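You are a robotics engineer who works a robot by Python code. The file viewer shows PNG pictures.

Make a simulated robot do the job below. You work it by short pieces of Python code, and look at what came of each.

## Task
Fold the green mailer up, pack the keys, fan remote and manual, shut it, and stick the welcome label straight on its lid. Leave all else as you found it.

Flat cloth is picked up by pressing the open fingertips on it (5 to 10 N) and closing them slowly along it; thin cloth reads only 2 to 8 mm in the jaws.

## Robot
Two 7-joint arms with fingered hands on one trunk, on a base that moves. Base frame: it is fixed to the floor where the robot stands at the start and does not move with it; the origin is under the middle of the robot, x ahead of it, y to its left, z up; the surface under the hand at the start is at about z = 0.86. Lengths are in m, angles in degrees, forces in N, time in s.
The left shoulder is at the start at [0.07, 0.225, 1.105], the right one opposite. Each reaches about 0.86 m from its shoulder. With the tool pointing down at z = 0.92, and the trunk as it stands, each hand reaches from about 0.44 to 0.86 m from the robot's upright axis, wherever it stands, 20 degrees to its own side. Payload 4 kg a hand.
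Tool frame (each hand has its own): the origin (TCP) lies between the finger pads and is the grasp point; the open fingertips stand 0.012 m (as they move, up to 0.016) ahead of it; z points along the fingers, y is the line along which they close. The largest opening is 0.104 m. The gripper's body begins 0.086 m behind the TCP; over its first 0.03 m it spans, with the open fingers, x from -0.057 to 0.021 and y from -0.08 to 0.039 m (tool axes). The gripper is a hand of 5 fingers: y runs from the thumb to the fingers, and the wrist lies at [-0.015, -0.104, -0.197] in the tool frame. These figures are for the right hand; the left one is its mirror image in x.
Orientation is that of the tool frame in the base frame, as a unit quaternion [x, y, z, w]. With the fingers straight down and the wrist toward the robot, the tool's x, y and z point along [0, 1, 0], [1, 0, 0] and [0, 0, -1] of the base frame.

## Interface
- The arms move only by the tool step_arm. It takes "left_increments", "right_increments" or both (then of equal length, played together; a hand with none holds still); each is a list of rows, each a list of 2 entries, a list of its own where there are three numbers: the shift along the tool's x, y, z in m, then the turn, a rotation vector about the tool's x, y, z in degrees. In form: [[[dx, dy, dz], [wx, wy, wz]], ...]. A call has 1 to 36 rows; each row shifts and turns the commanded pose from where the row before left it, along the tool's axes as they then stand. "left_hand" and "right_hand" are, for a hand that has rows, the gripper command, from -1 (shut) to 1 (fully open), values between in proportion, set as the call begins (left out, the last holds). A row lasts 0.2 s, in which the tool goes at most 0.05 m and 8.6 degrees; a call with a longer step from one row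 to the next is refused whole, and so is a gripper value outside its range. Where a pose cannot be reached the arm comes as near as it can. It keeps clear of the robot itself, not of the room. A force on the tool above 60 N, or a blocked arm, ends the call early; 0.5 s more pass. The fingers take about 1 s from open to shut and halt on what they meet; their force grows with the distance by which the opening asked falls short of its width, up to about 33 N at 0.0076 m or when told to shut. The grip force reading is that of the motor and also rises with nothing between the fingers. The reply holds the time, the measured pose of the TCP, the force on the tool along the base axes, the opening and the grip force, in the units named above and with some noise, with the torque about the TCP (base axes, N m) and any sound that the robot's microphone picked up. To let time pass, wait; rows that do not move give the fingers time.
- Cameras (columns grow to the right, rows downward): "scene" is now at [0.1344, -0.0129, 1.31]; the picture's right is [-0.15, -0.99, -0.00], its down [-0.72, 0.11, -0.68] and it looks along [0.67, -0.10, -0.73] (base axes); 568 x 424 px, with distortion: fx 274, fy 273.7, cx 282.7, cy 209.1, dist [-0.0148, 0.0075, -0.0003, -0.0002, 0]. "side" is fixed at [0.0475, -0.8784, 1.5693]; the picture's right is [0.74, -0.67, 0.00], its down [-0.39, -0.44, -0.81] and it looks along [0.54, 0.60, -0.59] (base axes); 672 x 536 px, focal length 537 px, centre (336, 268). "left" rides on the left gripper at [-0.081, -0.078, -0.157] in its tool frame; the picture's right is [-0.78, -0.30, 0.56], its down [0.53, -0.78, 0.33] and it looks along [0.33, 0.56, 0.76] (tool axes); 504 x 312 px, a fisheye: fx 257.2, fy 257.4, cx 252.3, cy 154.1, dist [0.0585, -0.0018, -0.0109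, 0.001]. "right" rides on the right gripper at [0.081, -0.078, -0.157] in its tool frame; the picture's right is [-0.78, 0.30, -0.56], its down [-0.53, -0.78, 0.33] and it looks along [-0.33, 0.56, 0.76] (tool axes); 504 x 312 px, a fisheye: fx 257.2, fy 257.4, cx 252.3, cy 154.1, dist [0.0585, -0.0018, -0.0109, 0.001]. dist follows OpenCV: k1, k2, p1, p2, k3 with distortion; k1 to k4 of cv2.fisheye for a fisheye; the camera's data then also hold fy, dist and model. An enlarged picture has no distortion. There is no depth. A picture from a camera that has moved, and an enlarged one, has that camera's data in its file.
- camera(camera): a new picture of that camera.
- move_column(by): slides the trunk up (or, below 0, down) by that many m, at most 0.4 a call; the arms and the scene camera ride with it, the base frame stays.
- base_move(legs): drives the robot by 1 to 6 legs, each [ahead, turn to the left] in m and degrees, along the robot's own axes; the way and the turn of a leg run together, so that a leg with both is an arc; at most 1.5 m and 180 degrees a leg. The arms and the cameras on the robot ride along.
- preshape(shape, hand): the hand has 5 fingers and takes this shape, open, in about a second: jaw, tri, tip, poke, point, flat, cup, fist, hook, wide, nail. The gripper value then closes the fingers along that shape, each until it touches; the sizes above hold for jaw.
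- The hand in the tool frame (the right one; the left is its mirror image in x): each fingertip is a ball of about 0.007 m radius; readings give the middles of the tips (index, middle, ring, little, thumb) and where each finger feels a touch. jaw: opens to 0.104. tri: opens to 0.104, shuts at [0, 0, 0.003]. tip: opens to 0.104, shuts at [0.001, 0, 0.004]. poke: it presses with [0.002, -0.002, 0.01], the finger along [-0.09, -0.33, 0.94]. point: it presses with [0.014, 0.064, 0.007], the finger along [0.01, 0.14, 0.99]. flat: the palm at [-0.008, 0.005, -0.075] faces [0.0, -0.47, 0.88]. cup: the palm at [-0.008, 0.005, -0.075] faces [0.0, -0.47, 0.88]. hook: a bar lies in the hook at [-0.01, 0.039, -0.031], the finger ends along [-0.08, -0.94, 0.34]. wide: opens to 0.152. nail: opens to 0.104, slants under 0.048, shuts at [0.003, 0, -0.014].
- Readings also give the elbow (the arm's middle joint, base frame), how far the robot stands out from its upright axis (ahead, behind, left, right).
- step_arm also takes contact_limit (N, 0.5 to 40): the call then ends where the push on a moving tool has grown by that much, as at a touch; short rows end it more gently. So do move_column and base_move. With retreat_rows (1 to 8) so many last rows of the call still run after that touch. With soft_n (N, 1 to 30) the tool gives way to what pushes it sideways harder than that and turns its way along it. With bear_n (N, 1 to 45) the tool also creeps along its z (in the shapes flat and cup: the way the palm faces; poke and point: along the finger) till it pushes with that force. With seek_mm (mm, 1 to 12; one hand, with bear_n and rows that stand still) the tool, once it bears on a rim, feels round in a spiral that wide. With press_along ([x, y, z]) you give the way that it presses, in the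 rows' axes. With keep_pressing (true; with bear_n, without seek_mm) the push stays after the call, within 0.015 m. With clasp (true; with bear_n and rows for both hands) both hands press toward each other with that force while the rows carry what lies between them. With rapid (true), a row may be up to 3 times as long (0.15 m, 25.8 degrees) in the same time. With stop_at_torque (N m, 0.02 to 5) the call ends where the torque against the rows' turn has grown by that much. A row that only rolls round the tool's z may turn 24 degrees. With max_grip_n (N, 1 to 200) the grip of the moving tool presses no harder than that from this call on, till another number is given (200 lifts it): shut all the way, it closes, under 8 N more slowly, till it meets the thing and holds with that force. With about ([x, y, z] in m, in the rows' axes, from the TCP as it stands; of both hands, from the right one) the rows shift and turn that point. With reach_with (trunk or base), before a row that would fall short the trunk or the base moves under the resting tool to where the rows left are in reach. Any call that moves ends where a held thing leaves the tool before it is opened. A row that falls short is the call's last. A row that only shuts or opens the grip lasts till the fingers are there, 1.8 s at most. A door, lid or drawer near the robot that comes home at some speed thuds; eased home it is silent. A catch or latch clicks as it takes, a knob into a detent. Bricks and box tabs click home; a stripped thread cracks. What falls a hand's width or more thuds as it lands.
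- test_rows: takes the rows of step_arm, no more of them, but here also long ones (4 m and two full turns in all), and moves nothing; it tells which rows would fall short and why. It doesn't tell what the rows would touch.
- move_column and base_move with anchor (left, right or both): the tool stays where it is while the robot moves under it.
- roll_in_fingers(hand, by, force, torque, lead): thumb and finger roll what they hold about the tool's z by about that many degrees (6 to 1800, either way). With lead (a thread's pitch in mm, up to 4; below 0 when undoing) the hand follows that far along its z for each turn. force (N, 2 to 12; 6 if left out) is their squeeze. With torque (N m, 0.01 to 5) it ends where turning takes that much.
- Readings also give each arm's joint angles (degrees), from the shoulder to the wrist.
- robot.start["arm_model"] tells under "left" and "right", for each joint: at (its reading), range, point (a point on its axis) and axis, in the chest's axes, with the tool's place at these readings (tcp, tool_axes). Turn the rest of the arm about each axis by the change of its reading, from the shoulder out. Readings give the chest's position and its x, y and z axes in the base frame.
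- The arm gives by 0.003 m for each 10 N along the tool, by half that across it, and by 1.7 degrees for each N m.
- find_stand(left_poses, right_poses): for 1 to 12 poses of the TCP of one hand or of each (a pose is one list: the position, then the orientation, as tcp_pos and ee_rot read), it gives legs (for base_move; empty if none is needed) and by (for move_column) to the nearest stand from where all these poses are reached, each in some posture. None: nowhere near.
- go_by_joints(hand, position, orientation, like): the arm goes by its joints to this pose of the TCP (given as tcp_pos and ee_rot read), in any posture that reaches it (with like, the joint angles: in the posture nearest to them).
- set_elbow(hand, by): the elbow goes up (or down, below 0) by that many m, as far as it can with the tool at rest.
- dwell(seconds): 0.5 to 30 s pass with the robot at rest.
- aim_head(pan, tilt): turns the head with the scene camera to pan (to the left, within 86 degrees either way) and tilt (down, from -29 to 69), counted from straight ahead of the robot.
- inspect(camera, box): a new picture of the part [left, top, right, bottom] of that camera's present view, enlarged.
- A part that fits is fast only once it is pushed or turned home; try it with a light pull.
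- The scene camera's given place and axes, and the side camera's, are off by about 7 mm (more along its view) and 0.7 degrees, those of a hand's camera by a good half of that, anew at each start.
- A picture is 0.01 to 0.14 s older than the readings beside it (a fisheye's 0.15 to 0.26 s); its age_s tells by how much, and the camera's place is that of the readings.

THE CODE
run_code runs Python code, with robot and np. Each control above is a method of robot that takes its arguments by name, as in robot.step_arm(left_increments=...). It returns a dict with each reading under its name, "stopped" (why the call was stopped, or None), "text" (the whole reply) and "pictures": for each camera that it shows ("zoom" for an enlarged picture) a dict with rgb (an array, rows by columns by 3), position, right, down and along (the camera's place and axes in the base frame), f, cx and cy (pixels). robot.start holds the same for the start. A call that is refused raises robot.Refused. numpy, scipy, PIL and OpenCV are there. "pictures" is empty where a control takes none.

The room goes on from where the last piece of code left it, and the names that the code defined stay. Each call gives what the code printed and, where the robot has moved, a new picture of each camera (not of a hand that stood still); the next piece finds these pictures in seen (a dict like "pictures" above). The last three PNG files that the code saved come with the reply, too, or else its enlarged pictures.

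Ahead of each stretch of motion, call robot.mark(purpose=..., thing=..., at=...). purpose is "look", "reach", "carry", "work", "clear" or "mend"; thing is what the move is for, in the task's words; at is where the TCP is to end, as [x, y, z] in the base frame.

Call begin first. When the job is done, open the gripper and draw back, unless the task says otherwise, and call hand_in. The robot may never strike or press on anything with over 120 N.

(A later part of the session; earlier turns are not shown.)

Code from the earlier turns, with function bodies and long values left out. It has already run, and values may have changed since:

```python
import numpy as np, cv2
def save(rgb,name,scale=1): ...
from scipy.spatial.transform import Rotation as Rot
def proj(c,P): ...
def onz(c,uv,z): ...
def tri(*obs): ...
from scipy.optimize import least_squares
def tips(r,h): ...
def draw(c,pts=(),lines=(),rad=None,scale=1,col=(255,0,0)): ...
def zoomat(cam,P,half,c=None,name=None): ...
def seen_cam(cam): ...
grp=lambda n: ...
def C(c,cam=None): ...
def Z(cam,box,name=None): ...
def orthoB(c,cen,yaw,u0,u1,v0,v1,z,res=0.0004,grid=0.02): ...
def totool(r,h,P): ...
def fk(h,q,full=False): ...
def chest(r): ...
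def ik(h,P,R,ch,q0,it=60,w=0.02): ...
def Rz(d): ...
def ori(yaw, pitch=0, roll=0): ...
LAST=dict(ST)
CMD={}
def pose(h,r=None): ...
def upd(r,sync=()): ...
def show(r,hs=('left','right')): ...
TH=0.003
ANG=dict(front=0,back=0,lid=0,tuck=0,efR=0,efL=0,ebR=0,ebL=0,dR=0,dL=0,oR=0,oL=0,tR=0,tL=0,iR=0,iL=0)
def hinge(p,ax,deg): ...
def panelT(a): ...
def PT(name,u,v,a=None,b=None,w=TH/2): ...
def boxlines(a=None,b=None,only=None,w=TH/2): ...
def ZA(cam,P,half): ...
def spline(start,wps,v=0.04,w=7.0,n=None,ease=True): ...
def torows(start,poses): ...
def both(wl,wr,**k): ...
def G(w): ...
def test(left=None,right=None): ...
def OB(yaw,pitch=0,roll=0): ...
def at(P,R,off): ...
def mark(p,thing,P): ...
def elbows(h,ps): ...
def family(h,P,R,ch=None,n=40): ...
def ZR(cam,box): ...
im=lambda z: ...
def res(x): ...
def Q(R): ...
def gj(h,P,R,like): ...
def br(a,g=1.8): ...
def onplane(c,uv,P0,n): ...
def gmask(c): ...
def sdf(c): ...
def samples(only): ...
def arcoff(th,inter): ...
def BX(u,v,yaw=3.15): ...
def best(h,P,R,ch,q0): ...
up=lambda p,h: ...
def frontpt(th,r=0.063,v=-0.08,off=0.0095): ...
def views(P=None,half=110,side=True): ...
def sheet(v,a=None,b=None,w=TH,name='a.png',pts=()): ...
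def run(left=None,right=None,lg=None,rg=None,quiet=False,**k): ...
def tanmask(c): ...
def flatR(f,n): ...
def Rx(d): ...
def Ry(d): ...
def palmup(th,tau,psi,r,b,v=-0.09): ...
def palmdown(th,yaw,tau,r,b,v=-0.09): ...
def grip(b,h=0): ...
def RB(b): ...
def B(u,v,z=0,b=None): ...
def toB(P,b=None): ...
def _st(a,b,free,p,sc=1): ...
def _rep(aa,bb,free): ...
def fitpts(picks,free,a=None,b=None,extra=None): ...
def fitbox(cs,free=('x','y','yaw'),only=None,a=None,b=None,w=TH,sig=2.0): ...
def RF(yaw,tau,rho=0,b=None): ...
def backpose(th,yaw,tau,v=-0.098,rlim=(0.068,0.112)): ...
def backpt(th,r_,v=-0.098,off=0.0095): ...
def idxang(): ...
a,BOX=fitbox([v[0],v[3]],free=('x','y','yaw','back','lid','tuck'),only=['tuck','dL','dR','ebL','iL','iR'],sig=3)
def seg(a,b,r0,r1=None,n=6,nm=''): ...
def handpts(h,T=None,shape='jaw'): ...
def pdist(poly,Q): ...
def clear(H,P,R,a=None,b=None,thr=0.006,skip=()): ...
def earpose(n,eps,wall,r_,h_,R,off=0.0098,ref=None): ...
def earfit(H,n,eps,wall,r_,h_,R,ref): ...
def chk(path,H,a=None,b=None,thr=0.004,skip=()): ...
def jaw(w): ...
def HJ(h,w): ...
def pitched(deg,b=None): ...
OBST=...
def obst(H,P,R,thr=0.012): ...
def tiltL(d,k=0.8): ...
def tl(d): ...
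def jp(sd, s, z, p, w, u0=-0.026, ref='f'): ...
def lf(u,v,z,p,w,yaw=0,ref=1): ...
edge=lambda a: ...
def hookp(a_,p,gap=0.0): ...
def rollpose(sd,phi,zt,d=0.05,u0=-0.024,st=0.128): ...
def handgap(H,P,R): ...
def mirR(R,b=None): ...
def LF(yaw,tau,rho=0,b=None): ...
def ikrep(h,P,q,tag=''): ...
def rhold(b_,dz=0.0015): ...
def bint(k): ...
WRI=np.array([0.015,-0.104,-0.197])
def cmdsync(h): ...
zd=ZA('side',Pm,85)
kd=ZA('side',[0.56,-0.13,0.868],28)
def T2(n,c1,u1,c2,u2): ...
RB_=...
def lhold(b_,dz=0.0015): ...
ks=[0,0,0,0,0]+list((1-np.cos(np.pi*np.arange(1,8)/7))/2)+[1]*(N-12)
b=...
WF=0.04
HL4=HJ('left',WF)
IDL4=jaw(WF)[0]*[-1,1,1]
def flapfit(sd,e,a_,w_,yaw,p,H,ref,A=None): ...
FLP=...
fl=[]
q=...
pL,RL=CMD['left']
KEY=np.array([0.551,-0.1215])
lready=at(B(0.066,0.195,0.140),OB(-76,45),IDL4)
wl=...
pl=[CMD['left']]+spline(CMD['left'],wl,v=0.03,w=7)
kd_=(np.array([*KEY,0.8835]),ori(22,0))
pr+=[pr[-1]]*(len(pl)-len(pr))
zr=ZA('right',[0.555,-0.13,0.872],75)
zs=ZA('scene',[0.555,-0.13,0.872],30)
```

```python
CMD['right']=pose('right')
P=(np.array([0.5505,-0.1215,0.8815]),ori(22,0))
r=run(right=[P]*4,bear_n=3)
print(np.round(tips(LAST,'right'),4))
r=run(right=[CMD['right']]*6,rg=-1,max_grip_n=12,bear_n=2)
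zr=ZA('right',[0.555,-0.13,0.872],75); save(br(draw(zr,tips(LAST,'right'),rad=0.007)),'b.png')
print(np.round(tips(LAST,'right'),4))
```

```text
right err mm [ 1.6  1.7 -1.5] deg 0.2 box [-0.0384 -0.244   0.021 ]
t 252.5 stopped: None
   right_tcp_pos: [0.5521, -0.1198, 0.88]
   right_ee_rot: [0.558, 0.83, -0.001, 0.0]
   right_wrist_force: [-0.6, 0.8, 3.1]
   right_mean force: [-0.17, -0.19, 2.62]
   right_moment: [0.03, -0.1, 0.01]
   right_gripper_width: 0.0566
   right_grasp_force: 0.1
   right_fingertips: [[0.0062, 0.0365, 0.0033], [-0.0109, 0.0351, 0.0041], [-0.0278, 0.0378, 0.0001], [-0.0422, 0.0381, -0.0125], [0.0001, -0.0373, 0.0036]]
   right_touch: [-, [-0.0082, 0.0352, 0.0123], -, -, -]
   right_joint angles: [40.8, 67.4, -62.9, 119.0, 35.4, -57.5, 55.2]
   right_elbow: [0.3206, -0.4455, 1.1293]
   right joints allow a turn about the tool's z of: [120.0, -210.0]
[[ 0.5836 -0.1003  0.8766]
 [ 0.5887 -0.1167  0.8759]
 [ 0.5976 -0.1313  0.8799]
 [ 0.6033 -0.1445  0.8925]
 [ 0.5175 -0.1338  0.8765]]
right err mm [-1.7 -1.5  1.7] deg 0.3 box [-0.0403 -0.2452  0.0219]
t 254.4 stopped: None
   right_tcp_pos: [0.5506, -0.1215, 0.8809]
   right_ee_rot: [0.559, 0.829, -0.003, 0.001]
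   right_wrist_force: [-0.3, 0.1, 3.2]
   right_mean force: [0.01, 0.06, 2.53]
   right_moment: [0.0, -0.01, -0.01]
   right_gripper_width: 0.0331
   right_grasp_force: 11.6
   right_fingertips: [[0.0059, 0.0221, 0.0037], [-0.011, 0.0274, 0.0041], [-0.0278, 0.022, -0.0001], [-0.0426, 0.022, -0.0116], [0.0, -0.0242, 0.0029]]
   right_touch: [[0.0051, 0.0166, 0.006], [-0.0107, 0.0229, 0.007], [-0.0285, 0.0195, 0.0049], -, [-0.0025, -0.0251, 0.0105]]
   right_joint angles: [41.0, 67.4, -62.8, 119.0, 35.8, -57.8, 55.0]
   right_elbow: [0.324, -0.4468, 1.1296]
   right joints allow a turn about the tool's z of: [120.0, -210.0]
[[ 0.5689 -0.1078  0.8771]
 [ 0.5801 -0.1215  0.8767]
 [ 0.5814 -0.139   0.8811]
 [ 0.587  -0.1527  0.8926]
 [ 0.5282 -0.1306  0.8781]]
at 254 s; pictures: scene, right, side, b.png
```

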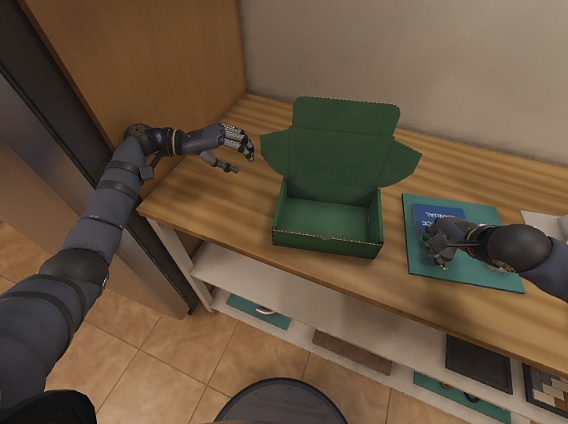

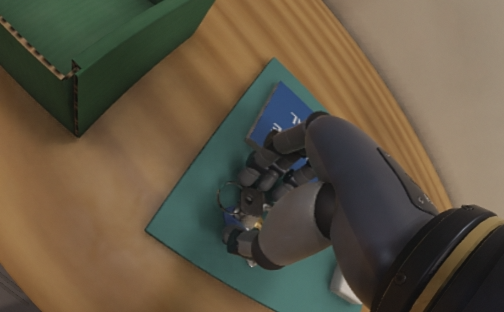

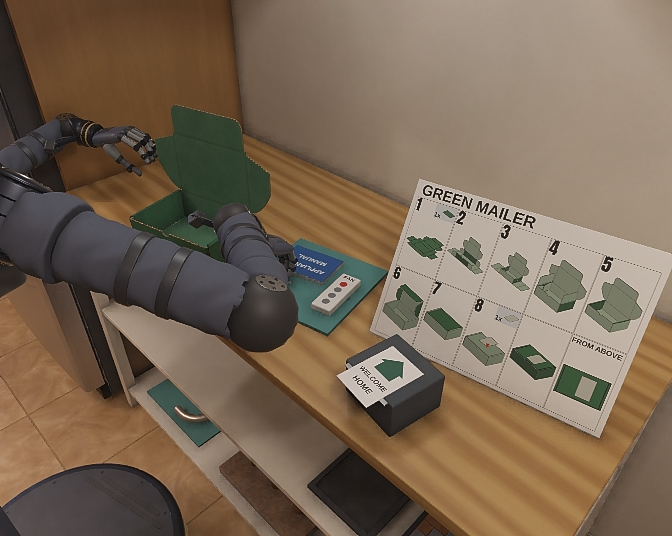

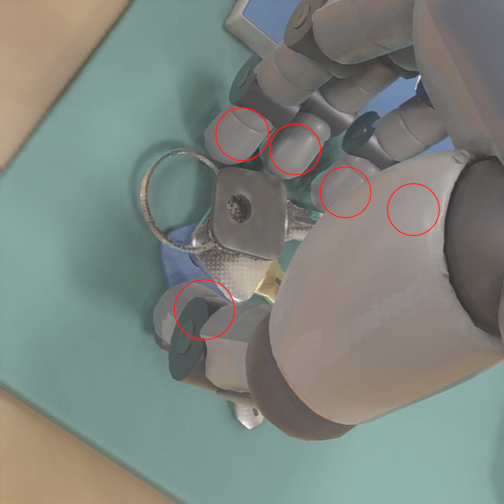

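```python
r=run(right=[CMD['right']]*5,rg=-1,max_grip_n=22,bear_n=3)
zr=ZA('right',[0.555,-0.13,0.872],75); save(br(draw(zr,tips(LAST,'right'),rad=0.007)),'b.png')
print(np.round(tips(LAST,'right'),4))
```

```text
right err mm [-0.9  1.7  2.5] deg 0.2 box [-0.0406 -0.2434  0.0236]
t 255.7 stopped: None
   right_tcp_pos: [0.5498, -0.1198, 0.8826]
   right_ee_rot: [0.558, 0.83, -0.002, 0.001]
   right_wrist_force: [-0.8, 0.7, 2.6]
   right_mean force: [-1.26, 0.69, 4.18]
   right_moment: [0.04, -0.01, 0.03]
   right_gripper_width: 0.0269
   right_grasp_force: 22.1
   right_fingertips: [[0.0056, 0.0188, 0.0031], [-0.0109, 0.0253, 0.0025], [-0.0274, 0.0147, -0.0001], [-0.043, 0.0199, -0.0119], [-0.0005, -0.0203, 0.0037]]
   right_touch: [[0.0091, 0.0199, 0.0113], [-0.0134, 0.0227, 0.0084], -, -, [-0.0021, -0.0231, 0.0117]]
   right_joint angles: [41.1, 67.6, -62.7, 119.3, 36.0, -57.9, 55.0]
   right_elbow: [0.3243, -0.4424, 1.1293]
   right joints allow a turn about the tool's z of: [120.0, -210.0]
[[ 0.5651 -0.1075  0.8794]
 [ 0.5773 -0.1204  0.8801]
 [ 0.5738 -0.1396  0.8828]
 [ 0.5845 -0.1521  0.8946]
 [ 0.5312 -0.1279  0.8789]]
at 256 s; pictures: scene, right, side, b.png
```

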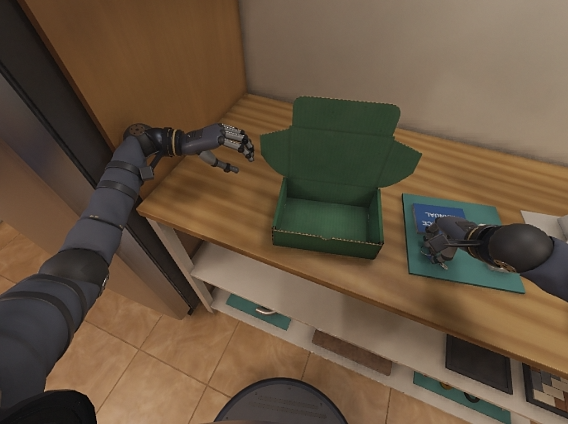

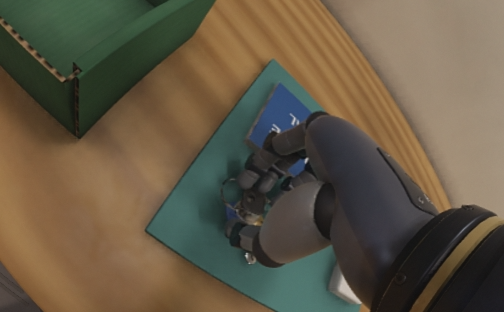

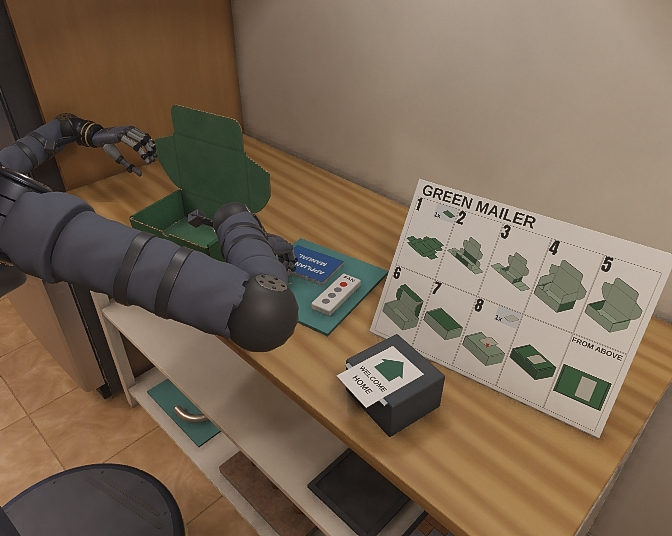

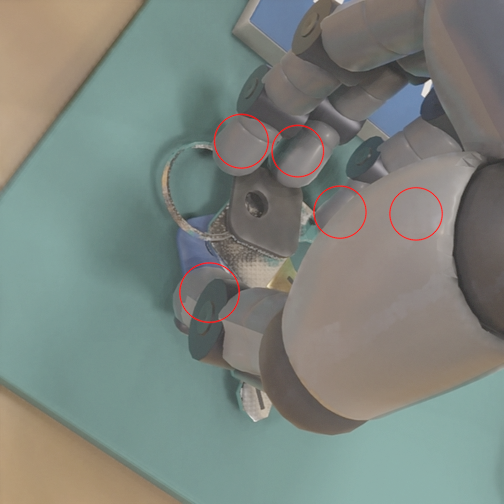

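```python
zr=Z('right',[205,160,295,270]); save(br(zr['rgb']),'b.png')
zs=ZA('scene',[0.55,-0.13,0.872],22); save(br(zs['rgb']),'c.png')
print(LAST['right_touch'])
```

```text
[[0.0091, 0.0199, 0.0113], [-0.0134, 0.0227, 0.0084], None, None, [-0.0021, -0.0231, 0.0117]]
at 256 s; pictures: b.png, c.png
```

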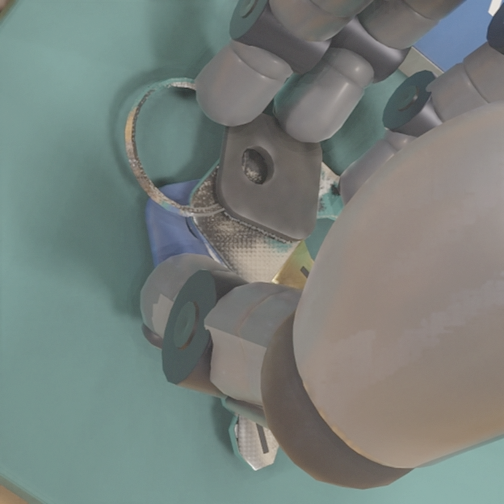

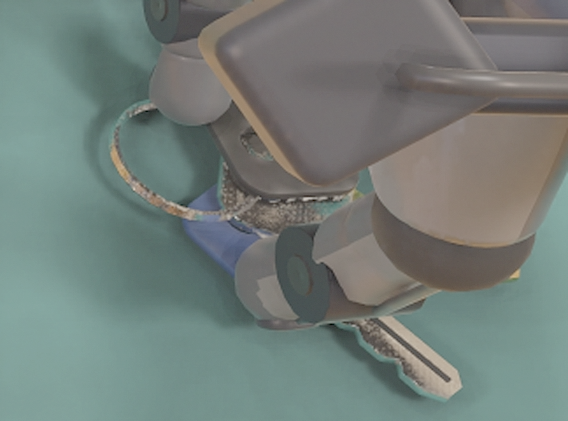

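```python
for n,u1,u2 in (('blue tip',(258,468),(455,395)),('blue left corner',(148,200),(184,228)),('grey near-left corner',(219,203),(250,193)),('grey near-right',(310,236),(355,190)),('hole',(256,165),(255,145))):
    T2(n,zr,u1,zs,u2)
print(np.round(pose('right')[0]+np.array([t for t in LAST['right_touch'] if t])@pose('right')[1].T,4))
```

```text
blue tip [ 0.5213 -0.1581  0.8774] [0.0006, 0.0006]
blue left corner [ 0.5395 -0.1137  0.8712] [0.0, 0.0]
grey near-left corner [ 0.5441 -0.1204  0.8818] [0.0003, 0.0003]
grey near-right [ 0.5602 -0.1405  0.8727] [0.0004, 0.0004]
hole [ 0.5574 -0.1214  0.8782] [0.0007, 0.0007]
[[ 0.5648 -0.1039  0.8712]
 [ 0.5759 -0.1237  0.8742]
 [ 0.5292 -0.1305  0.871 ]]
at 256 s; pictures: none, as the robot has not moved
```

```python
KM=dict(hole=(0.5595,-0.119,0.8745),c3=(0.5486,-0.1222,0.8743),c2=(0.5636,-0.1354,0.874),bl=(0.5365,-0.1148,0.8688),bt=(0.5351,-0.1644,0.8685),bc=(0.531,-0.1334,0.8685),c4=(0.5605,-0.1084,0.8746),c1=(0.5765,-0.1204,0.874),tt=(0.5909,-0.1484,0.8746),mt=(0.5664,-0.1642,0.8713),mc=(0.5465,-0.138,0.8715))
obs=[(zr,'hole',(256,165)),(zr,'c3',(217,203)),(zr,'c2',(310,238)),(zr,'bl',(148,196)),(zr,'bt',(258,468)),(zs,'bt',(458,393)),(zs,'bl',(184,226)),(zs,'c3',(258,194)),(zs,'mt',(520,275))]
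k0=np.array([0.555,-0.13,0.872])
def kp(x,n): return k0+x[:3]+Rot.from_rotvec(x[3:]).apply(np.array(KM[n])-k0)
def f(x): return np.concatenate([(proj(c,kp(x,n))[0]-u)/c['f']*np.linalg.norm(k0-c['position'])*1000 for c,n,u in obs])
s=least_squares(f,np.zeros(6),loss='soft_l1'); print(np.round(s.x[:3]*1000,1),np.round(np.degrees(s.x[3:]),1),np.round(f(s.x),1))
for n in KM: print(n,np.round(kp(s.x,n),4))
```

```text
[-3.2 -2.2  2.4] [ -2.    8.9 -16.3] [ 0.3 -0.3  1.8 -0.3 -0.1 -0.5 -0.9  0.4  1.8  0.1 -0.2  0.5 -0.8  0.2
  0.1 -0.2  0.1  0.8]
hole [ 0.5595 -0.1229  0.8756]
c3 [ 0.5482 -0.1228  0.8772]
c2 [ 0.5588 -0.1397  0.8754]
bl [ 0.538  -0.1124  0.8732]
bt [ 0.5228 -0.1596  0.8758]
bc [ 0.5275 -0.1287  0.8747]
c4 [ 0.5634 -0.113   0.875 ]
c1 [ 0.5751 -0.129   0.8727]
tt [ 0.5811 -0.1599  0.8727]
mt [ 0.553  -0.1682  0.8739]
mc [ 0.5414 -0.1374  0.8756]
at 256 s; pictures: none, as the robot has not moved
```

```python
p,R=CMD['right']
mark('carry','keys',B(-0.02,0.075,0.02))
r=run(right=[(p+[0,0,d],R) for d in (0.003,0.007,0.013,0.021)])
zr=Z('right',[185,140,315,290]); save(br(zr['rgb']),'b.png')
zs=ZA('scene',[0.55,-0.13,0.885],30); save(br(zs['rgb']),'c.png')
```

```text
right err mm [ 1.3 -0.7  0.1] deg 0.2 box [-0.0394 -0.2447  0.0441]
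t 257.0 stopped: None
   right_tcp_pos: [0.5513, -0.1207, 0.9031]
   right_ee_rot: [0.559, 0.829, -0.003, 0.001]
   right_wrist_force: [0.8, 0.0, -0.4]
   right_moment: [0.0, 0.01, 0.01]
   right_gripper_width: 0.0267
   right_grasp_force: 21.9
   right_fingertips: [[0.0056, 0.0188, 0.0031], [-0.0107, 0.0262, 0.0034], [-0.0285, 0.0136, -0.002], [-0.043, 0.0199, -0.0119], [-0.0005, -0.0203, 0.0037]]
   right_touch: [[0.0089, 0.0196, 0.011], [-0.0131, 0.0232, 0.0098], -, -, [-0.0021, -0.0222, 0.0116]]
   right_joint angles: [42.9, 68.3, -61.5, 120.6, 38.9, -60.1, 53.8]
   right_elbow: [0.3243, -0.4493, 1.1358]
   right joints allow a turn about the tool's z of: [120.0, -210.0]
at 257 s; pictures: scene, right, side, b.png, c.png
```

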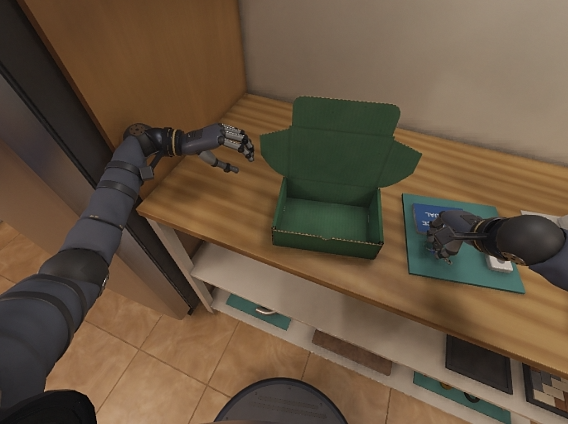

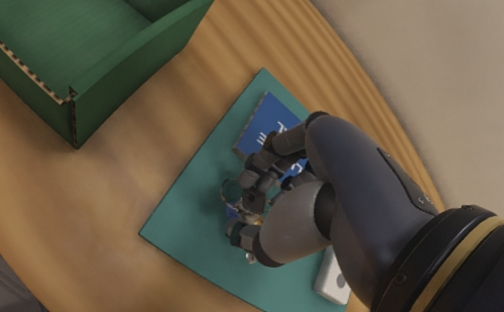

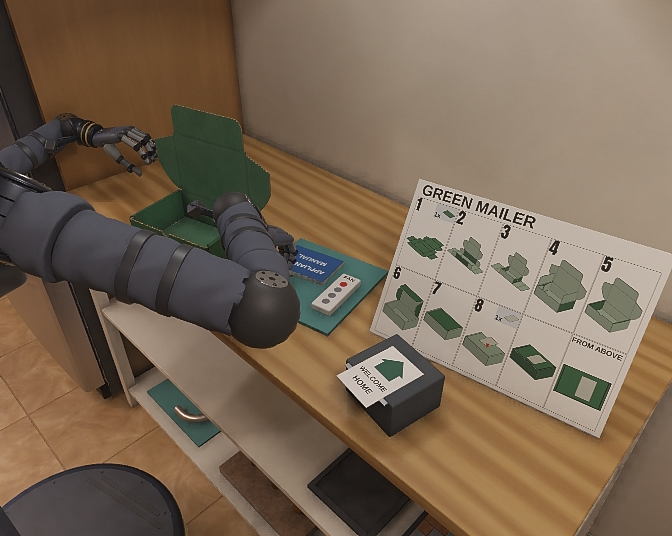

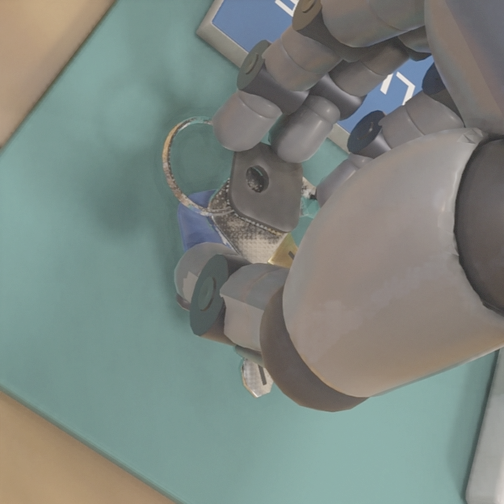

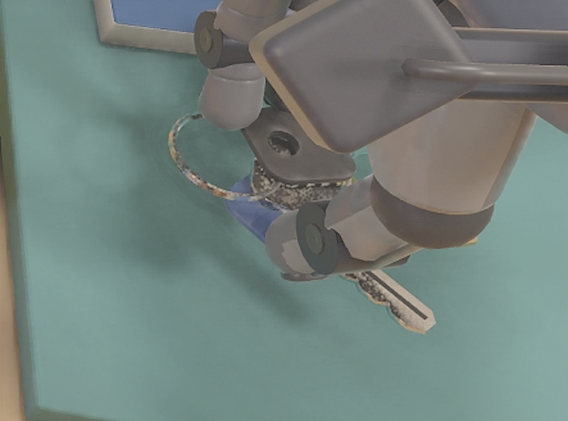

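```python
v=views(B(0.0,0.0,0.06),120)
a,b=fitbox([v[0],v[1],v[3]],free=('x','y','yaw','back','lid'),only=('front','oR','oL','tR','tL','lid','tuck','dL','dR','back'))
BOX.update(c=b['c'],yaw=b['yaw']); ANG.update(a)
p,R=CMD['right']; Rk=OB(4,0); tk=B(0.003,-0.025,0.0245)
wr=[(p+[0,0.002,0.04],R),(np.array([0.548,-0.085,0.972]),R),(B(0.003,-0.09,0.116),Rk),(B(0.003,-0.035,0.095),Rk),(B(0.003,-0.025,0.055),Rk),(tk,Rk)]
pr=spline(CMD['right'],wr,v=0.022,w=5); print(len(pr)); Hk=handpts('right'); 
Hk=(np.vstack([Hk[0],[[-0.048,0.02,0.01],[-0.04,-0.035,0.008],[0.024,0,0.008],[-0.048,-0.01,0.01]]]),np.r_[Hk[1],[0.005]*4],list(Hk[2])+['key']*4)
chk(pr,Hk,thr=0.012)
t=robot.test_rows(right_increments=torows(CMD['right'],pr))['text']; print(t[:100])
if t.startswith('every'):
    mark('carry','keys',tk-[0,0,0.008])
    r=run(right=pr)
    if not r['stopped']:
        r=run(right=[(tk-[0,0,d],Rk) for d in (0.003,0.006,0.009,0.012)],contact_limit=2.0)
    zr=Z('right',[150,100,350,300]); save(br(zr['rgb']),'b.png')
```

```text
fit {'back': 86.1, 'lid': 3.0} [0.5227 0.1261 0.859 ] {'yaw': 16.04} inliers 0.6
19
18 [ 0.003 -0.025  0.025] {'base': ('key', 6.5), 'table': ('key', 9.5)}
every row is in reach
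right fingertips at the last pose, as now bent (base frame): [[0.549, 0.114, 0
right err mm [-0.5  0.4  1. ] deg 0.4 box [ 0.0026 -0.0245  0.0255]
t 261.3 stopped: None
   right_tcp_pos: [0.532, 0.1033, 0.8845]
   right_ee_rot: [0.573, 0.82, 0.003, -0.001]
   right_wrist_force: [-0.3, 0.3, -1.3]
   right_moment: [0.03, -0.01, 0.03]
   right_gripper_width: 0.0267
   right_grasp_force: 21.7
   right_fingertips: [[0.0066, 0.019, 0.004], [-0.0107, 0.0262, 0.0034], [-0.0275, 0.0149, -0.001], [-0.043, 0.0199, -0.0119], [-0.0005, -0.0203, 0.0037]]
   right_touch: [[0.0096, 0.0209, 0.0115], [-0.0127, 0.0234, 0.0095], -, -, [-0.0022, -0.022, 0.0117]]
   right_joint angles: [52.0, 28.7, -71.0, 105.7, 24.0, -82.0, 67.3]
   right_elbow: [0.408, -0.2555, 1.0531]
   right joints allow a turn about the tool's z of: [110.0, -210.0]
right err mm [ 1.1 -0.3  6. ] deg 0.4 box [ 0.004  -0.0256  0.0185]
t 262.5 stopped: stopped in row 4 (right hand): the force on the tool changed by as much as was asked; the commanded pose now lies on the row's line, as far along as the tool got
   right_tcp_pos: [0.5336, 0.1026, 0.8775]
   right_ee_rot: [0.573, 0.82, 0.003, 0.0]
   right_wrist_force: [-0.9, -0.6, 0.6]
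   right_moment: [-0.02, 0.0, 0.01]
   right_gripper_width: 0.0267
   right_grasp_force: 22.0
   right_fingertips: [[0.0064, 0.0195, 0.0045], [-0.0107, 0.0262, 0.0034], [-0.0275, 0.0149, -0.001], [-0.043, 0.0199, -0.0119], [-0.0005, -0.0203, 0.0037]]
   right_touch: [[0.0092, 0.0212, 0.0105], [-0.0132, 0.0243, 0.0097], -, -, [-0.002, -0.0216, 0.0113]]
   right_joint angles: [51.4, 28.7, -71.2, 105.1, 23.3, -81.1, 67.2]
   right_elbow: [0.406, -0.2557, 1.052]
   right joints allow a turn about the tool's z of: [120.0, -210.0]
   stopped in row 4 (right hand): the force on the tool changed by as much as was asked; the commanded pose now lies on the row's line, as far along as the tool got
at 263 s; pictures: scene, right, side, b.png
```

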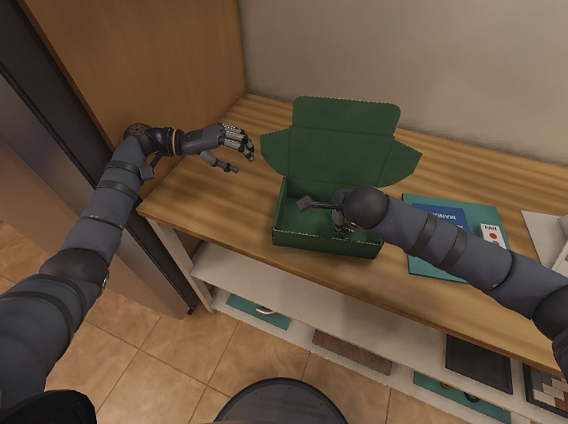

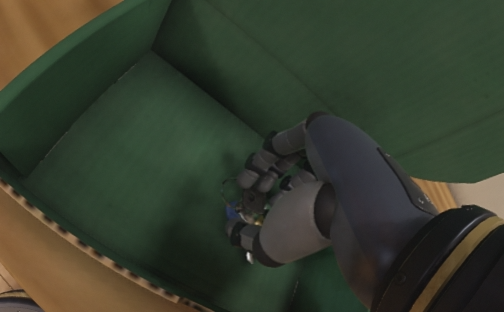

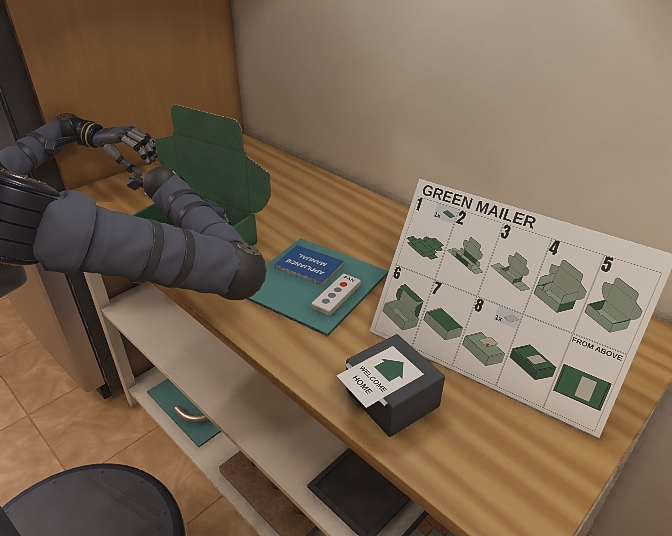

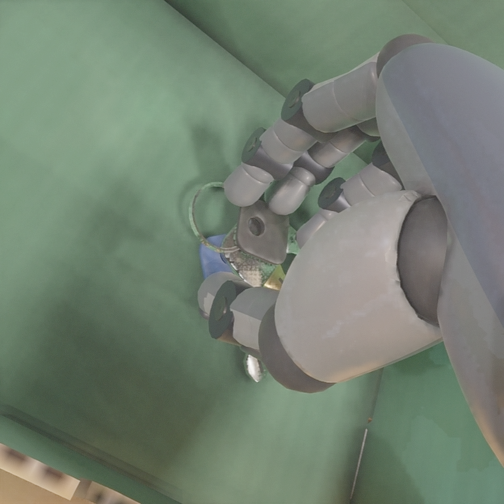

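```python
SH0=np.array([0.612,-0.368,0.859]); SHU=np.array([0.757,-0.333,1.133])-SH0; SHW=np.array([np.sin(np.radians(14)),-np.cos(np.radians(14)),0])*0.42
def sheetgap(H,P,R):
    W=P+H[0]@R.T-SH0; s=np.clip(W@SHU/(SHU@SHU),0,1); t=np.clip(W@SHW/(SHW@SHW),0,1); d=np.linalg.norm(W-s[:,None]*SHU-t[:,None]*SHW,axis=1)-H[1]; i=d.argmin(); return H[2][i],round(d[i]*1000,1)
OBST['remote']=([(0.565,-0.246),(0.681,-0.217),(0.691,-0.258),(0.575,-0.287)],0.8855); OBST['mat']=(OBST['mat'][0],0.8677); OBST.pop('keys',None)
REM=np.array([0.628,-0.252]); ry=13.8; d_=np.array([np.cos(np.radians(ry)),np.sin(np.radians(ry))])
Rr=ori(ry+90,0,-8); print('wrist offset',np.round(Rr@np.array([-0.015,-0.104,-0.197]),3))
H5=HJ('right',0.055); gr=(np.array([*(REM-0.012*d_),0.8815]),Rr)
print(np.round(gr[0]+jaw(0.055)@Rr.T,4),obst(H5,*gr,0.01),sheetgap(H5,*gr))
for v0 in (0.040,0.044,0.048):
    P=(B(-0.008,v0,0.017),OB(90,0,-8)); print(v0,clear(HJ('right',0.05),*P,thr=0.012))
for v0 in (-0.038,-0.042,-0.046):
    P=(B(0.0,v0,0.021),OB(90,0,0)); print(v0,clear(HJ('right',0.098),*P,thr=0.012))
p,R=CMD['right']
wr=[(p+[0,0,0.03],R),(p+RB(BOX)@np.array([-0.006,-0.005,0.095]),OB(12,0)),(np.array([0.545,-0.04,0.995]),ori(55,0,-4)),(np.array([0.585,-0.19,0.975]),ori(90,0,-8)),(gr[0]+[-0.002,0.002,0.05],Rr),(gr[0]+[0,0,0.028],Rr)]
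pr=spline(CMD['right'],wr,v=0.035,w=7); print(len(pr))
for i,P in enumerate(pr): print(i,clear(H5,*P,thr=0.012),sheetgap(H5,*P))
print(robot.test_rows(right_increments=torows(CMD['right'],pr+[gr]))['text'][:200])
```

```text
wrist offset [ 0.013 -0.104  0.197]
[[ 0.6028 -0.2227  0.8772]
 [ 0.6192 -0.2186  0.8791]
 [ 0.6344 -0.2139  0.8853]
 [ 0.6468 -0.2115  0.903 ]
 [ 0.6251 -0.2893  0.8791]] {'mat': ('idx', 1.5), 'manual': ('ring', 4.5), 'remote': ('mid', 5.4)} ('wrist', np.float64(32.6))
0.04 {'base': ('idx', 1.7), 'efL': ('mid', 11.2), 'iL': ('mid', 7.5), 'table': ('idx', 4.7)}
0.044 {'base': ('idx', 1.7), 'efL': ('mid', 7.2), 'ebL': ('mid', 9.6), 'oL': ('mid', 10.0), 'iL': ('mid', 3.5), 'table': ('idx', 4.7)}
0.048 {'base': ('idx', 1.7), 'efL': ('mid', 3.3), 'ebL': ('mid', 6.3), 'oL': ('mid', 6.0), 'iL': ('mid', -0.5), 'table': ('idx', 4.7)}
-0.038 {'base': ('mid', 6.0), 'efR': ('th', 11.5), 'ebR': ('th', 11.6), 'iR': ('th', 7.5), 'table': ('mid', 9.0)}
-0.042 {'base': ('mid', 6.0), 'efR': ('th', 7.6), 'ebR': ('th', 7.8), 'oR': ('th', 10.0), 'iR': ('th', 3.5), 'table': ('mid', 9.0)}
-0.046 {'base': ('mid', 6.0), 'efR': ('th', 3.9), 'ebR': ('th', 4.1), 'oR': ('th', 6.0), 'tR': ('thM', 10.1), 'iR': ('th', -0.5), 'table': ('mid', 9.0)}
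18
0 {'back': ('mid', 9.7)} ('palm', np.float64(421.5))
1 {'lid': ('mid', 11.3)} ('palm', np.float64(422.5))
2 {} ('palm', np.float64(423.2))
3 {} ('palm', np.float64(421.0))
4 {} ('palm', np.float64(403.7))
5 {} ('wrist', np.float64(371.5))
6 {} ('wrist', np.float64(334.3))
7 {} ('wrist', np.float64(299.8))
8 {} ('wrist', np.float64(270.3))
9 {} ('wrist', np.float64(241.2))
10 {} ('wrist', np.float64(212.7))
11 {} ('wrist', np.float64(184.8))
12 {} ('wrist', np.float64(157.7))
13 {} ('wrist', np.float64(131.4))
14 {} ('wrist', np.float64(99.0))
15 {} ('wrist', np.float64(66.8))
16 {} ('wrist', np.float64(50.2))
17 {} ('wrist', np.float64(44.8))
every row is in reach
right fingertips at the last pose, as now bent (base frame): [[0.605, -0.237, 0.878], [0.62, -0.228, 0.88], [0.638, -0.235, 0.887], [0.65, -0.226, 0.9], [0.62, -0.275, 0.88]]
at 263 s; pictures: scene, side
```

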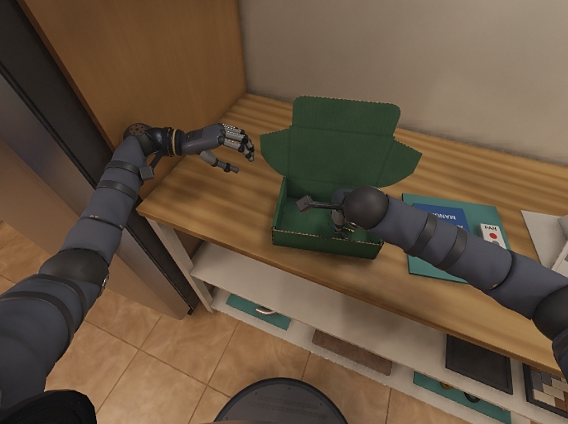

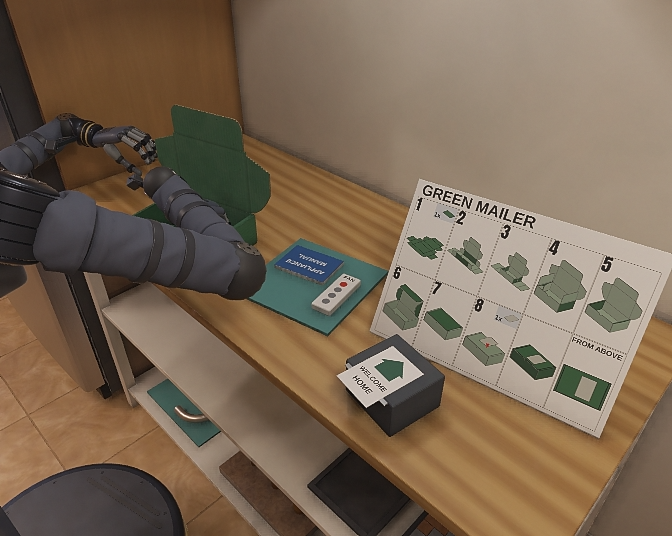

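```python
Rr=ori(ry+90,0,-5); gr=(np.array([*(REM-0.012*d_),0.8815]),Rr); print(sheetgap(H5,*gr))
wr=wr[:4]+[(gr[0]+[-0.002,0.002,0.05],Rr),(gr[0]+[0,0,0.026],Rr)]
pr=[CMD['right']]*2+spline(CMD['right'],wr,v=0.035,w=7)
mark('clear','keys',wr[1][0]); r=run(right=pr[:6],rg=G(0.055),quiet=True)
mark('reach','fan remote',gr[0]); r=run(right=pr[6:])
zr=ZA('right',[*REM,0.88],110); tg=gr[0]+np.array(LAST['right_fingertips'])@Rr.T
RP=[np.array([*(REM+a_*0.06*d_+b_*0.021*np.array([-d_[1],d_[0]])),0.8855]) for a_,b_ in ((1,1),(1,-1),(-1,-1),(-1,1),(1,1))]
save(br(draw(zr,tg,lines=[RP],rad=0.007)),'b.png')
zs=ZA('scene',B(0,0,0.02),60); save(br(zs['rgb']),'c.png')
```

```text
('wrist', np.float64(25.7))
right err mm [-0.   0.4 -0.8] deg 0.3 box [-0.0152 -0.3916  0.0477]
t 268.1 stopped: None
   right_tcp_pos: [0.6163, -0.2545, 0.9067]
   right_ee_rot: [-0.121, 0.992, 0.005, 0.041]
   right_wrist_force: [0.7, -1.0, -0.9]
   right_moment: [0.0, -0.01, -0.01]
   right_gripper_width: 0.0555
   right_grasp_force: 0.0
   right_fingertips: [[0.0061, 0.035, 0.0048], [-0.0113, 0.0353, 0.0035], [-0.0277, 0.0346, 0.0011], [-0.0431, 0.0368, -0.0118], [0.0001, -0.0358, 0.0037]]
   right_joint angles: [49.4, 65.7, -53.4, 70.9, 113.2, -78.4, -93.1]
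   right_elbow: [0.3412, -0.4344, 1.1412]
   right joints allow a turn about the tool's z of: [60.0, -100.0]
at 268 s; pictures: scene, right, side, b.png, c.png
```

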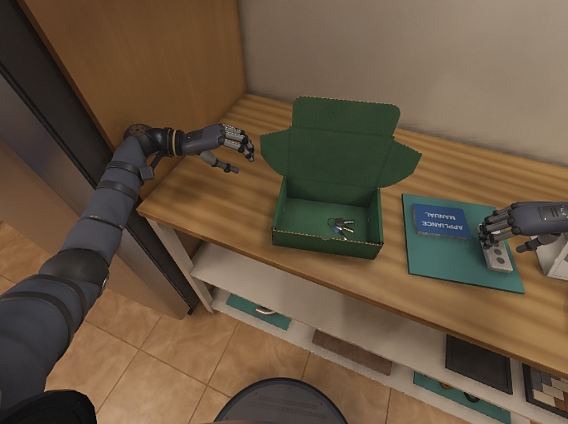

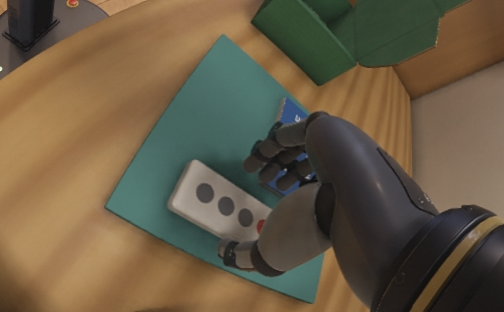

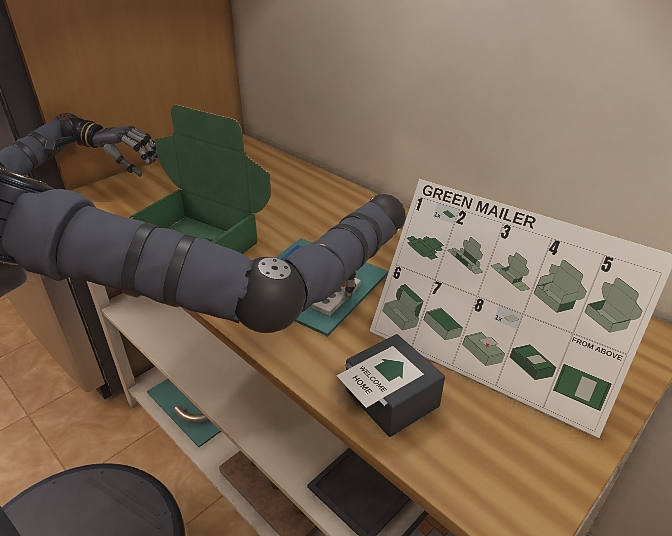

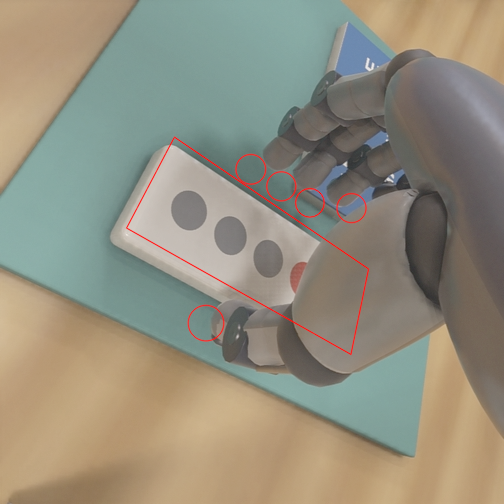

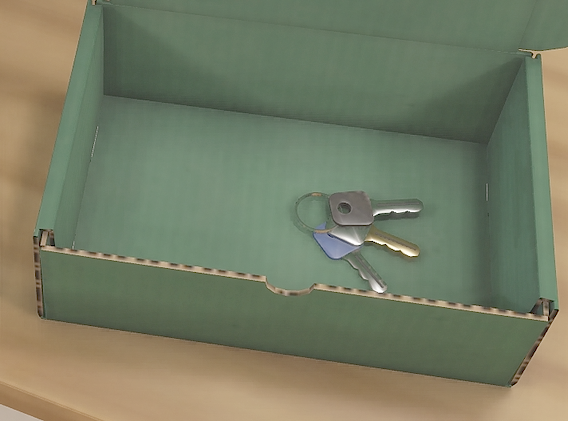

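```python
for u1,u2 in (((189,210),(398,345)),((230,236),(422,323)),((268,259),(446,301))):
    T2('btn',zr,u1,zd,u2); print('   on z',np.round(onz(zr,u1,0.884),4),np.round(onz(zr,u1,0.8855),4))
print(RB_)
```

```text
btn [ 0.5883 -0.2644  0.887 ] [0.0007, 0.0007]
   on z [ 0.5895 -0.2635  0.884 ] [ 0.589  -0.2643  0.8855]
btn [ 0.6085 -0.26    0.8875] [0.0007, 0.0007]
   on z [ 0.6103 -0.2587  0.884 ] [ 0.6097 -0.2595  0.8855]
btn [ 0.6282 -0.2561  0.8891] [0.0003, 0.0003]
   on z [ 0.631  -0.2534  0.884 ] [ 0.6303 -0.2543  0.8855]
[[ 0.65404204 -0.24538408  0.88367285]
 [ 0.63293508 -0.25062573  0.88355676]
 [ 0.61141882 -0.25590811  0.88389872]
 [ 0.59040838 -0.26104281  0.88415131]]
at 268 s; pictures: none, as the robot has not moved
```

```python
gr=(gr[0]+[-0.0005,-0.0015,0.0],Rr)
r=run(right=spline(CMD['right'],[gr],n=3,ease=False),contact_limit=4)
if not r['stopped']:
    r=run(right=[gr]*4,rg=-1,max_grip_n=14)
    zr=Z('right',[140,110,340,310]); save(br(zr['rgb']),'b.png')
```

```text
right err mm [-0.1 -0.8  1.7] deg 0.3 box [-0.0165 -0.3941  0.0242]
t 269.5 stopped: None
   right_tcp_pos: [0.6157, -0.2572, 0.8832]
   right_ee_rot: [-0.12, 0.992, 0.005, 0.041]
   right_wrist_force: [-1.2, -0.4, -0.3]
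   right_moment: [-0.01, 0.01, 0.02]
   right_gripper_width: 0.0555
   right_grasp_force: 0.2
   right_fingertips: [[0.0061, 0.035, 0.0048], [-0.0113, 0.0353, 0.0035], [-0.0277, 0.0346, 0.0011], [-0.0431, 0.0368, -0.0118], [0.0001, -0.0358, 0.0037]]
   right_joint angles: [47.2, 64.4, -53.5, 68.9, 112.9, -76.6, -95.4]
   right_elbow: [0.3434, -0.4337, 1.1359]
   right joints allow a turn about the tool's z of: [60.0, -100.0]
right err mm [-0.2 -0.7  1.8] deg 0.3 box [-0.0166 -0.3939  0.0243]
t 271.1 stopped: None
   right_tcp_pos: [0.6156, -0.2571, 0.8833]
   right_ee_rot: [-0.12, 0.992, 0.005, 0.041]
   right_wrist_force: [0.2, 0.3, 0.2]
   right_mean force: [0.18, 0.12, 0.12]
   right_moment: [-0.04, 0.01, -0.01]
   right_gripper_width: 0.0378
   right_grasp_force: 14.2
   right_fingertips: [[0.0057, 0.0262, 0.0038], [-0.0117, 0.0254, 0.0035], [-0.0273, 0.0268, -0.0004], [-0.0418, 0.0234, -0.0113], [0.0013, -0.0285, 0.0025]]
   right_touch: [[0.0073, 0.022, 0.0046], [-0.011, 0.0209, 0.0037], [-0.0277, 0.0205, -0.0002], -, [0.0003, -0.0231, 0.0031]]
   right_joint angles: [47.2, 64.4, -53.5, 68.9, 112.9, -76.6, -95.4]
   right_elbow: [0.3434, -0.4337, 1.1359]
   right joints allow a turn about the tool's z of: [60.0, -100.0]
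at 271 s; pictures: scene, right, side, b.png
```

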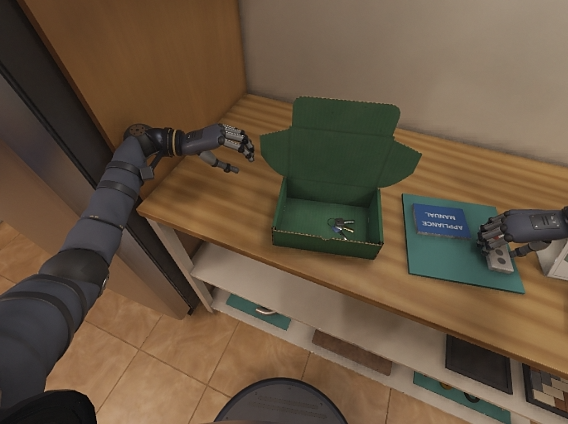

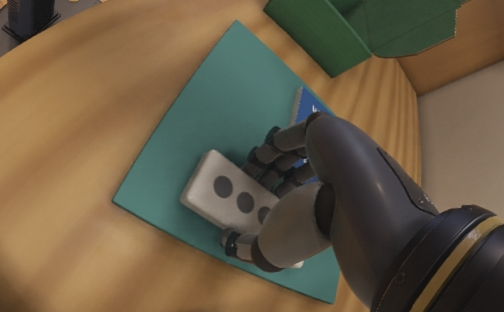

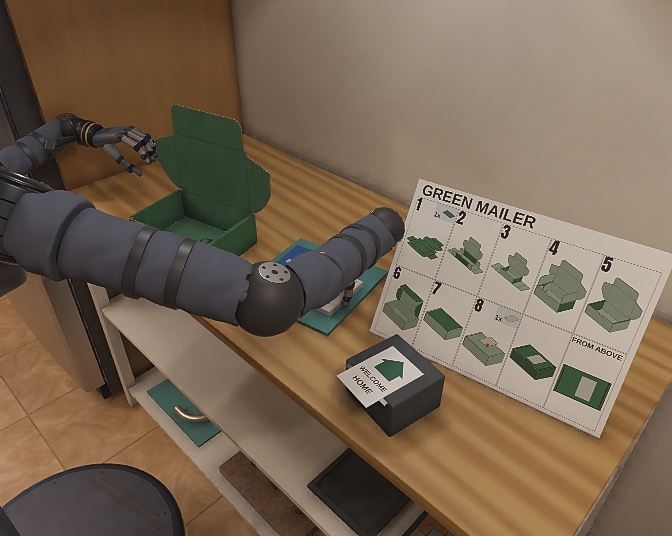

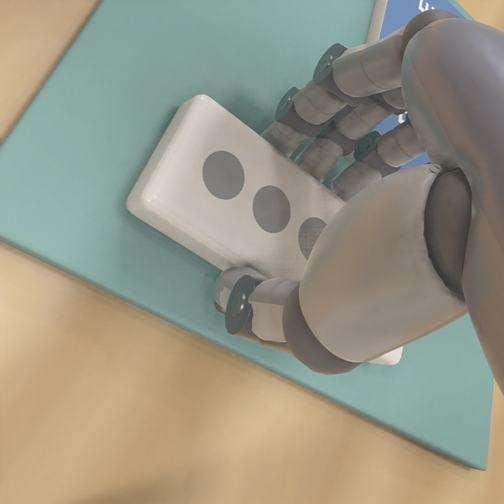

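```python
p,R=CMD['right']; Rp=OB(90,0,-5); tr=B(-0.0085,0.0435,0.0245)
Hh=handpts('right'); ex=[[-0.0115+a_*0.056,-0.001+b_*0.018,z_] for a_ in (1,-1) for b_ in (1,-1) for z_ in (0.0115-0.087*(-0.0115+a_*0.056)*-1*-1,)]
pts_=np.array([[*(np.array([0.628-0.0005,-0.2535])+a_*0.056*d_+b_*0.018*np.array([-d_[1],d_[0]])),0.8717] for a_ in (1,-1) for b_ in (1,-1)])
pm,Rm_=pose('right'); Hk=(np.vstack([Hh[0],(pts_-pm)@Rm_]),np.r_[Hh[1],[0.004]*4],list(Hh[2])+['rem']*4)
wr=[(p+[-0.003,0.003,0.04],R),(B(-0.022,-0.29,0.112),Rp),(B(-0.016,-0.12,0.125),Rp),(B(-0.010,0.02,0.118),Rp),(B(-0.0085,0.041,0.085),Rp),(tr,Rp)]
pr=spline(CMD['right'],wr,v=0.033,w=5); print(len(pr)); chk(pr,Hk,thr=0.012)
HLn=handpts('left'); pL,RL=pose('left'); WR=pL+HLn[0]@RL.T; HR=HLn; print(min(handgap(Hk,*P)[2] for P in pr))
t=robot.test_rows(right_increments=torows(CMD['right'],pr))['text']; print(t[:100])
```

```text
21
18 [-0.008  0.043  0.06 ] {'iL': ('mid', 11.4)}
19 [-0.008  0.043  0.035] {'efL': ('mid', 12.0), 'iL': ('mid', 8.0)}
20 [-0.009  0.044  0.024] {'base': ('rem', 5.7), 'back': ('rem', 11.8), 'efL': ('mid', 11.8), 'iL': ('mid', 7.9), 'table': ('rem', 8.7)}
103.5
every row is in reach
right fingertips at the last pose, as now bent (base frame): [[0.49, 0.189, 0.
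at 271 s; pictures: scene, side
```

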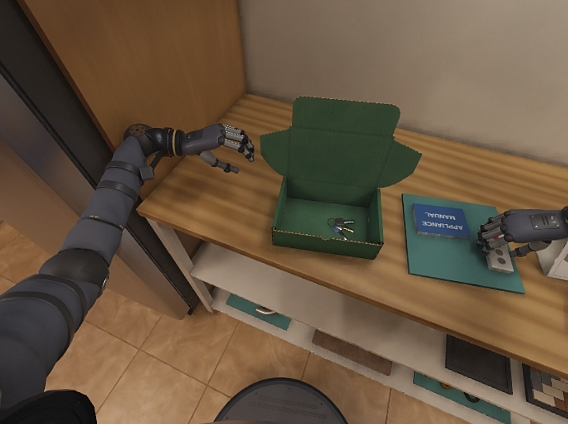

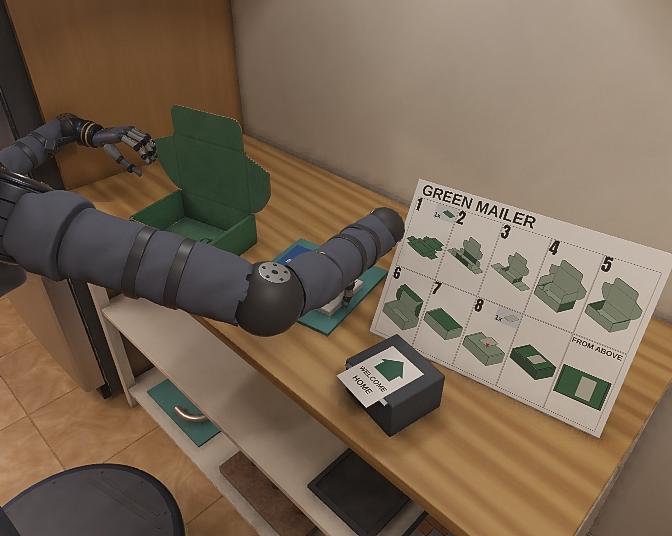

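```python
import inspect as _i
mark('carry','fan remote',B(-0.0085,0.0435,0.0186))
r=run(right=pr[:-3])
print(r.get('heard'))
v=views(B(0.0,0.02,0.04),half=100); sheet(v)
```

```text
right err mm [1.1 0.9 2.1] deg 0.3 box [-0.0072  0.0411  0.0899]
t 275.3 stopped: None
   right_tcp_pos: [0.5044, 0.1636, 0.9489]
   right_ee_rot: [-0.137, 0.99, 0.007, 0.042]
   right_wrist_force: [-0.1, 0.0, 0.2]
   right_moment: [-0.01, -0.01, -0.01]
   right_gripper_width: 0.0378
   right_grasp_force: 14.0
   right_fingertips: [[0.0064, 0.0262, 0.004], [-0.0099, 0.0263, 0.0039], [-0.0271, 0.0271, -0.0001], [-0.0418, 0.0234, -0.0113], [0.0008, -0.0282, 0.0029]]
   right_touch: [[0.0067, 0.0224, 0.0044], [-0.01, 0.0219, 0.0037], [-0.0292, 0.0205, -0.0004], -, [0.0005, -0.0237, 0.0026]]
   right_joint angles: [64.3, 26.2, -68.5, 90.8, 82.4, -64.9, -33.7]
   right_elbow: [0.4368, -0.2313, 1.1094]
   right joints allow a turn about the tool's z of: [120.0, -140.0]
None
at 275 s; pictures: scene, right, side, a.png
```

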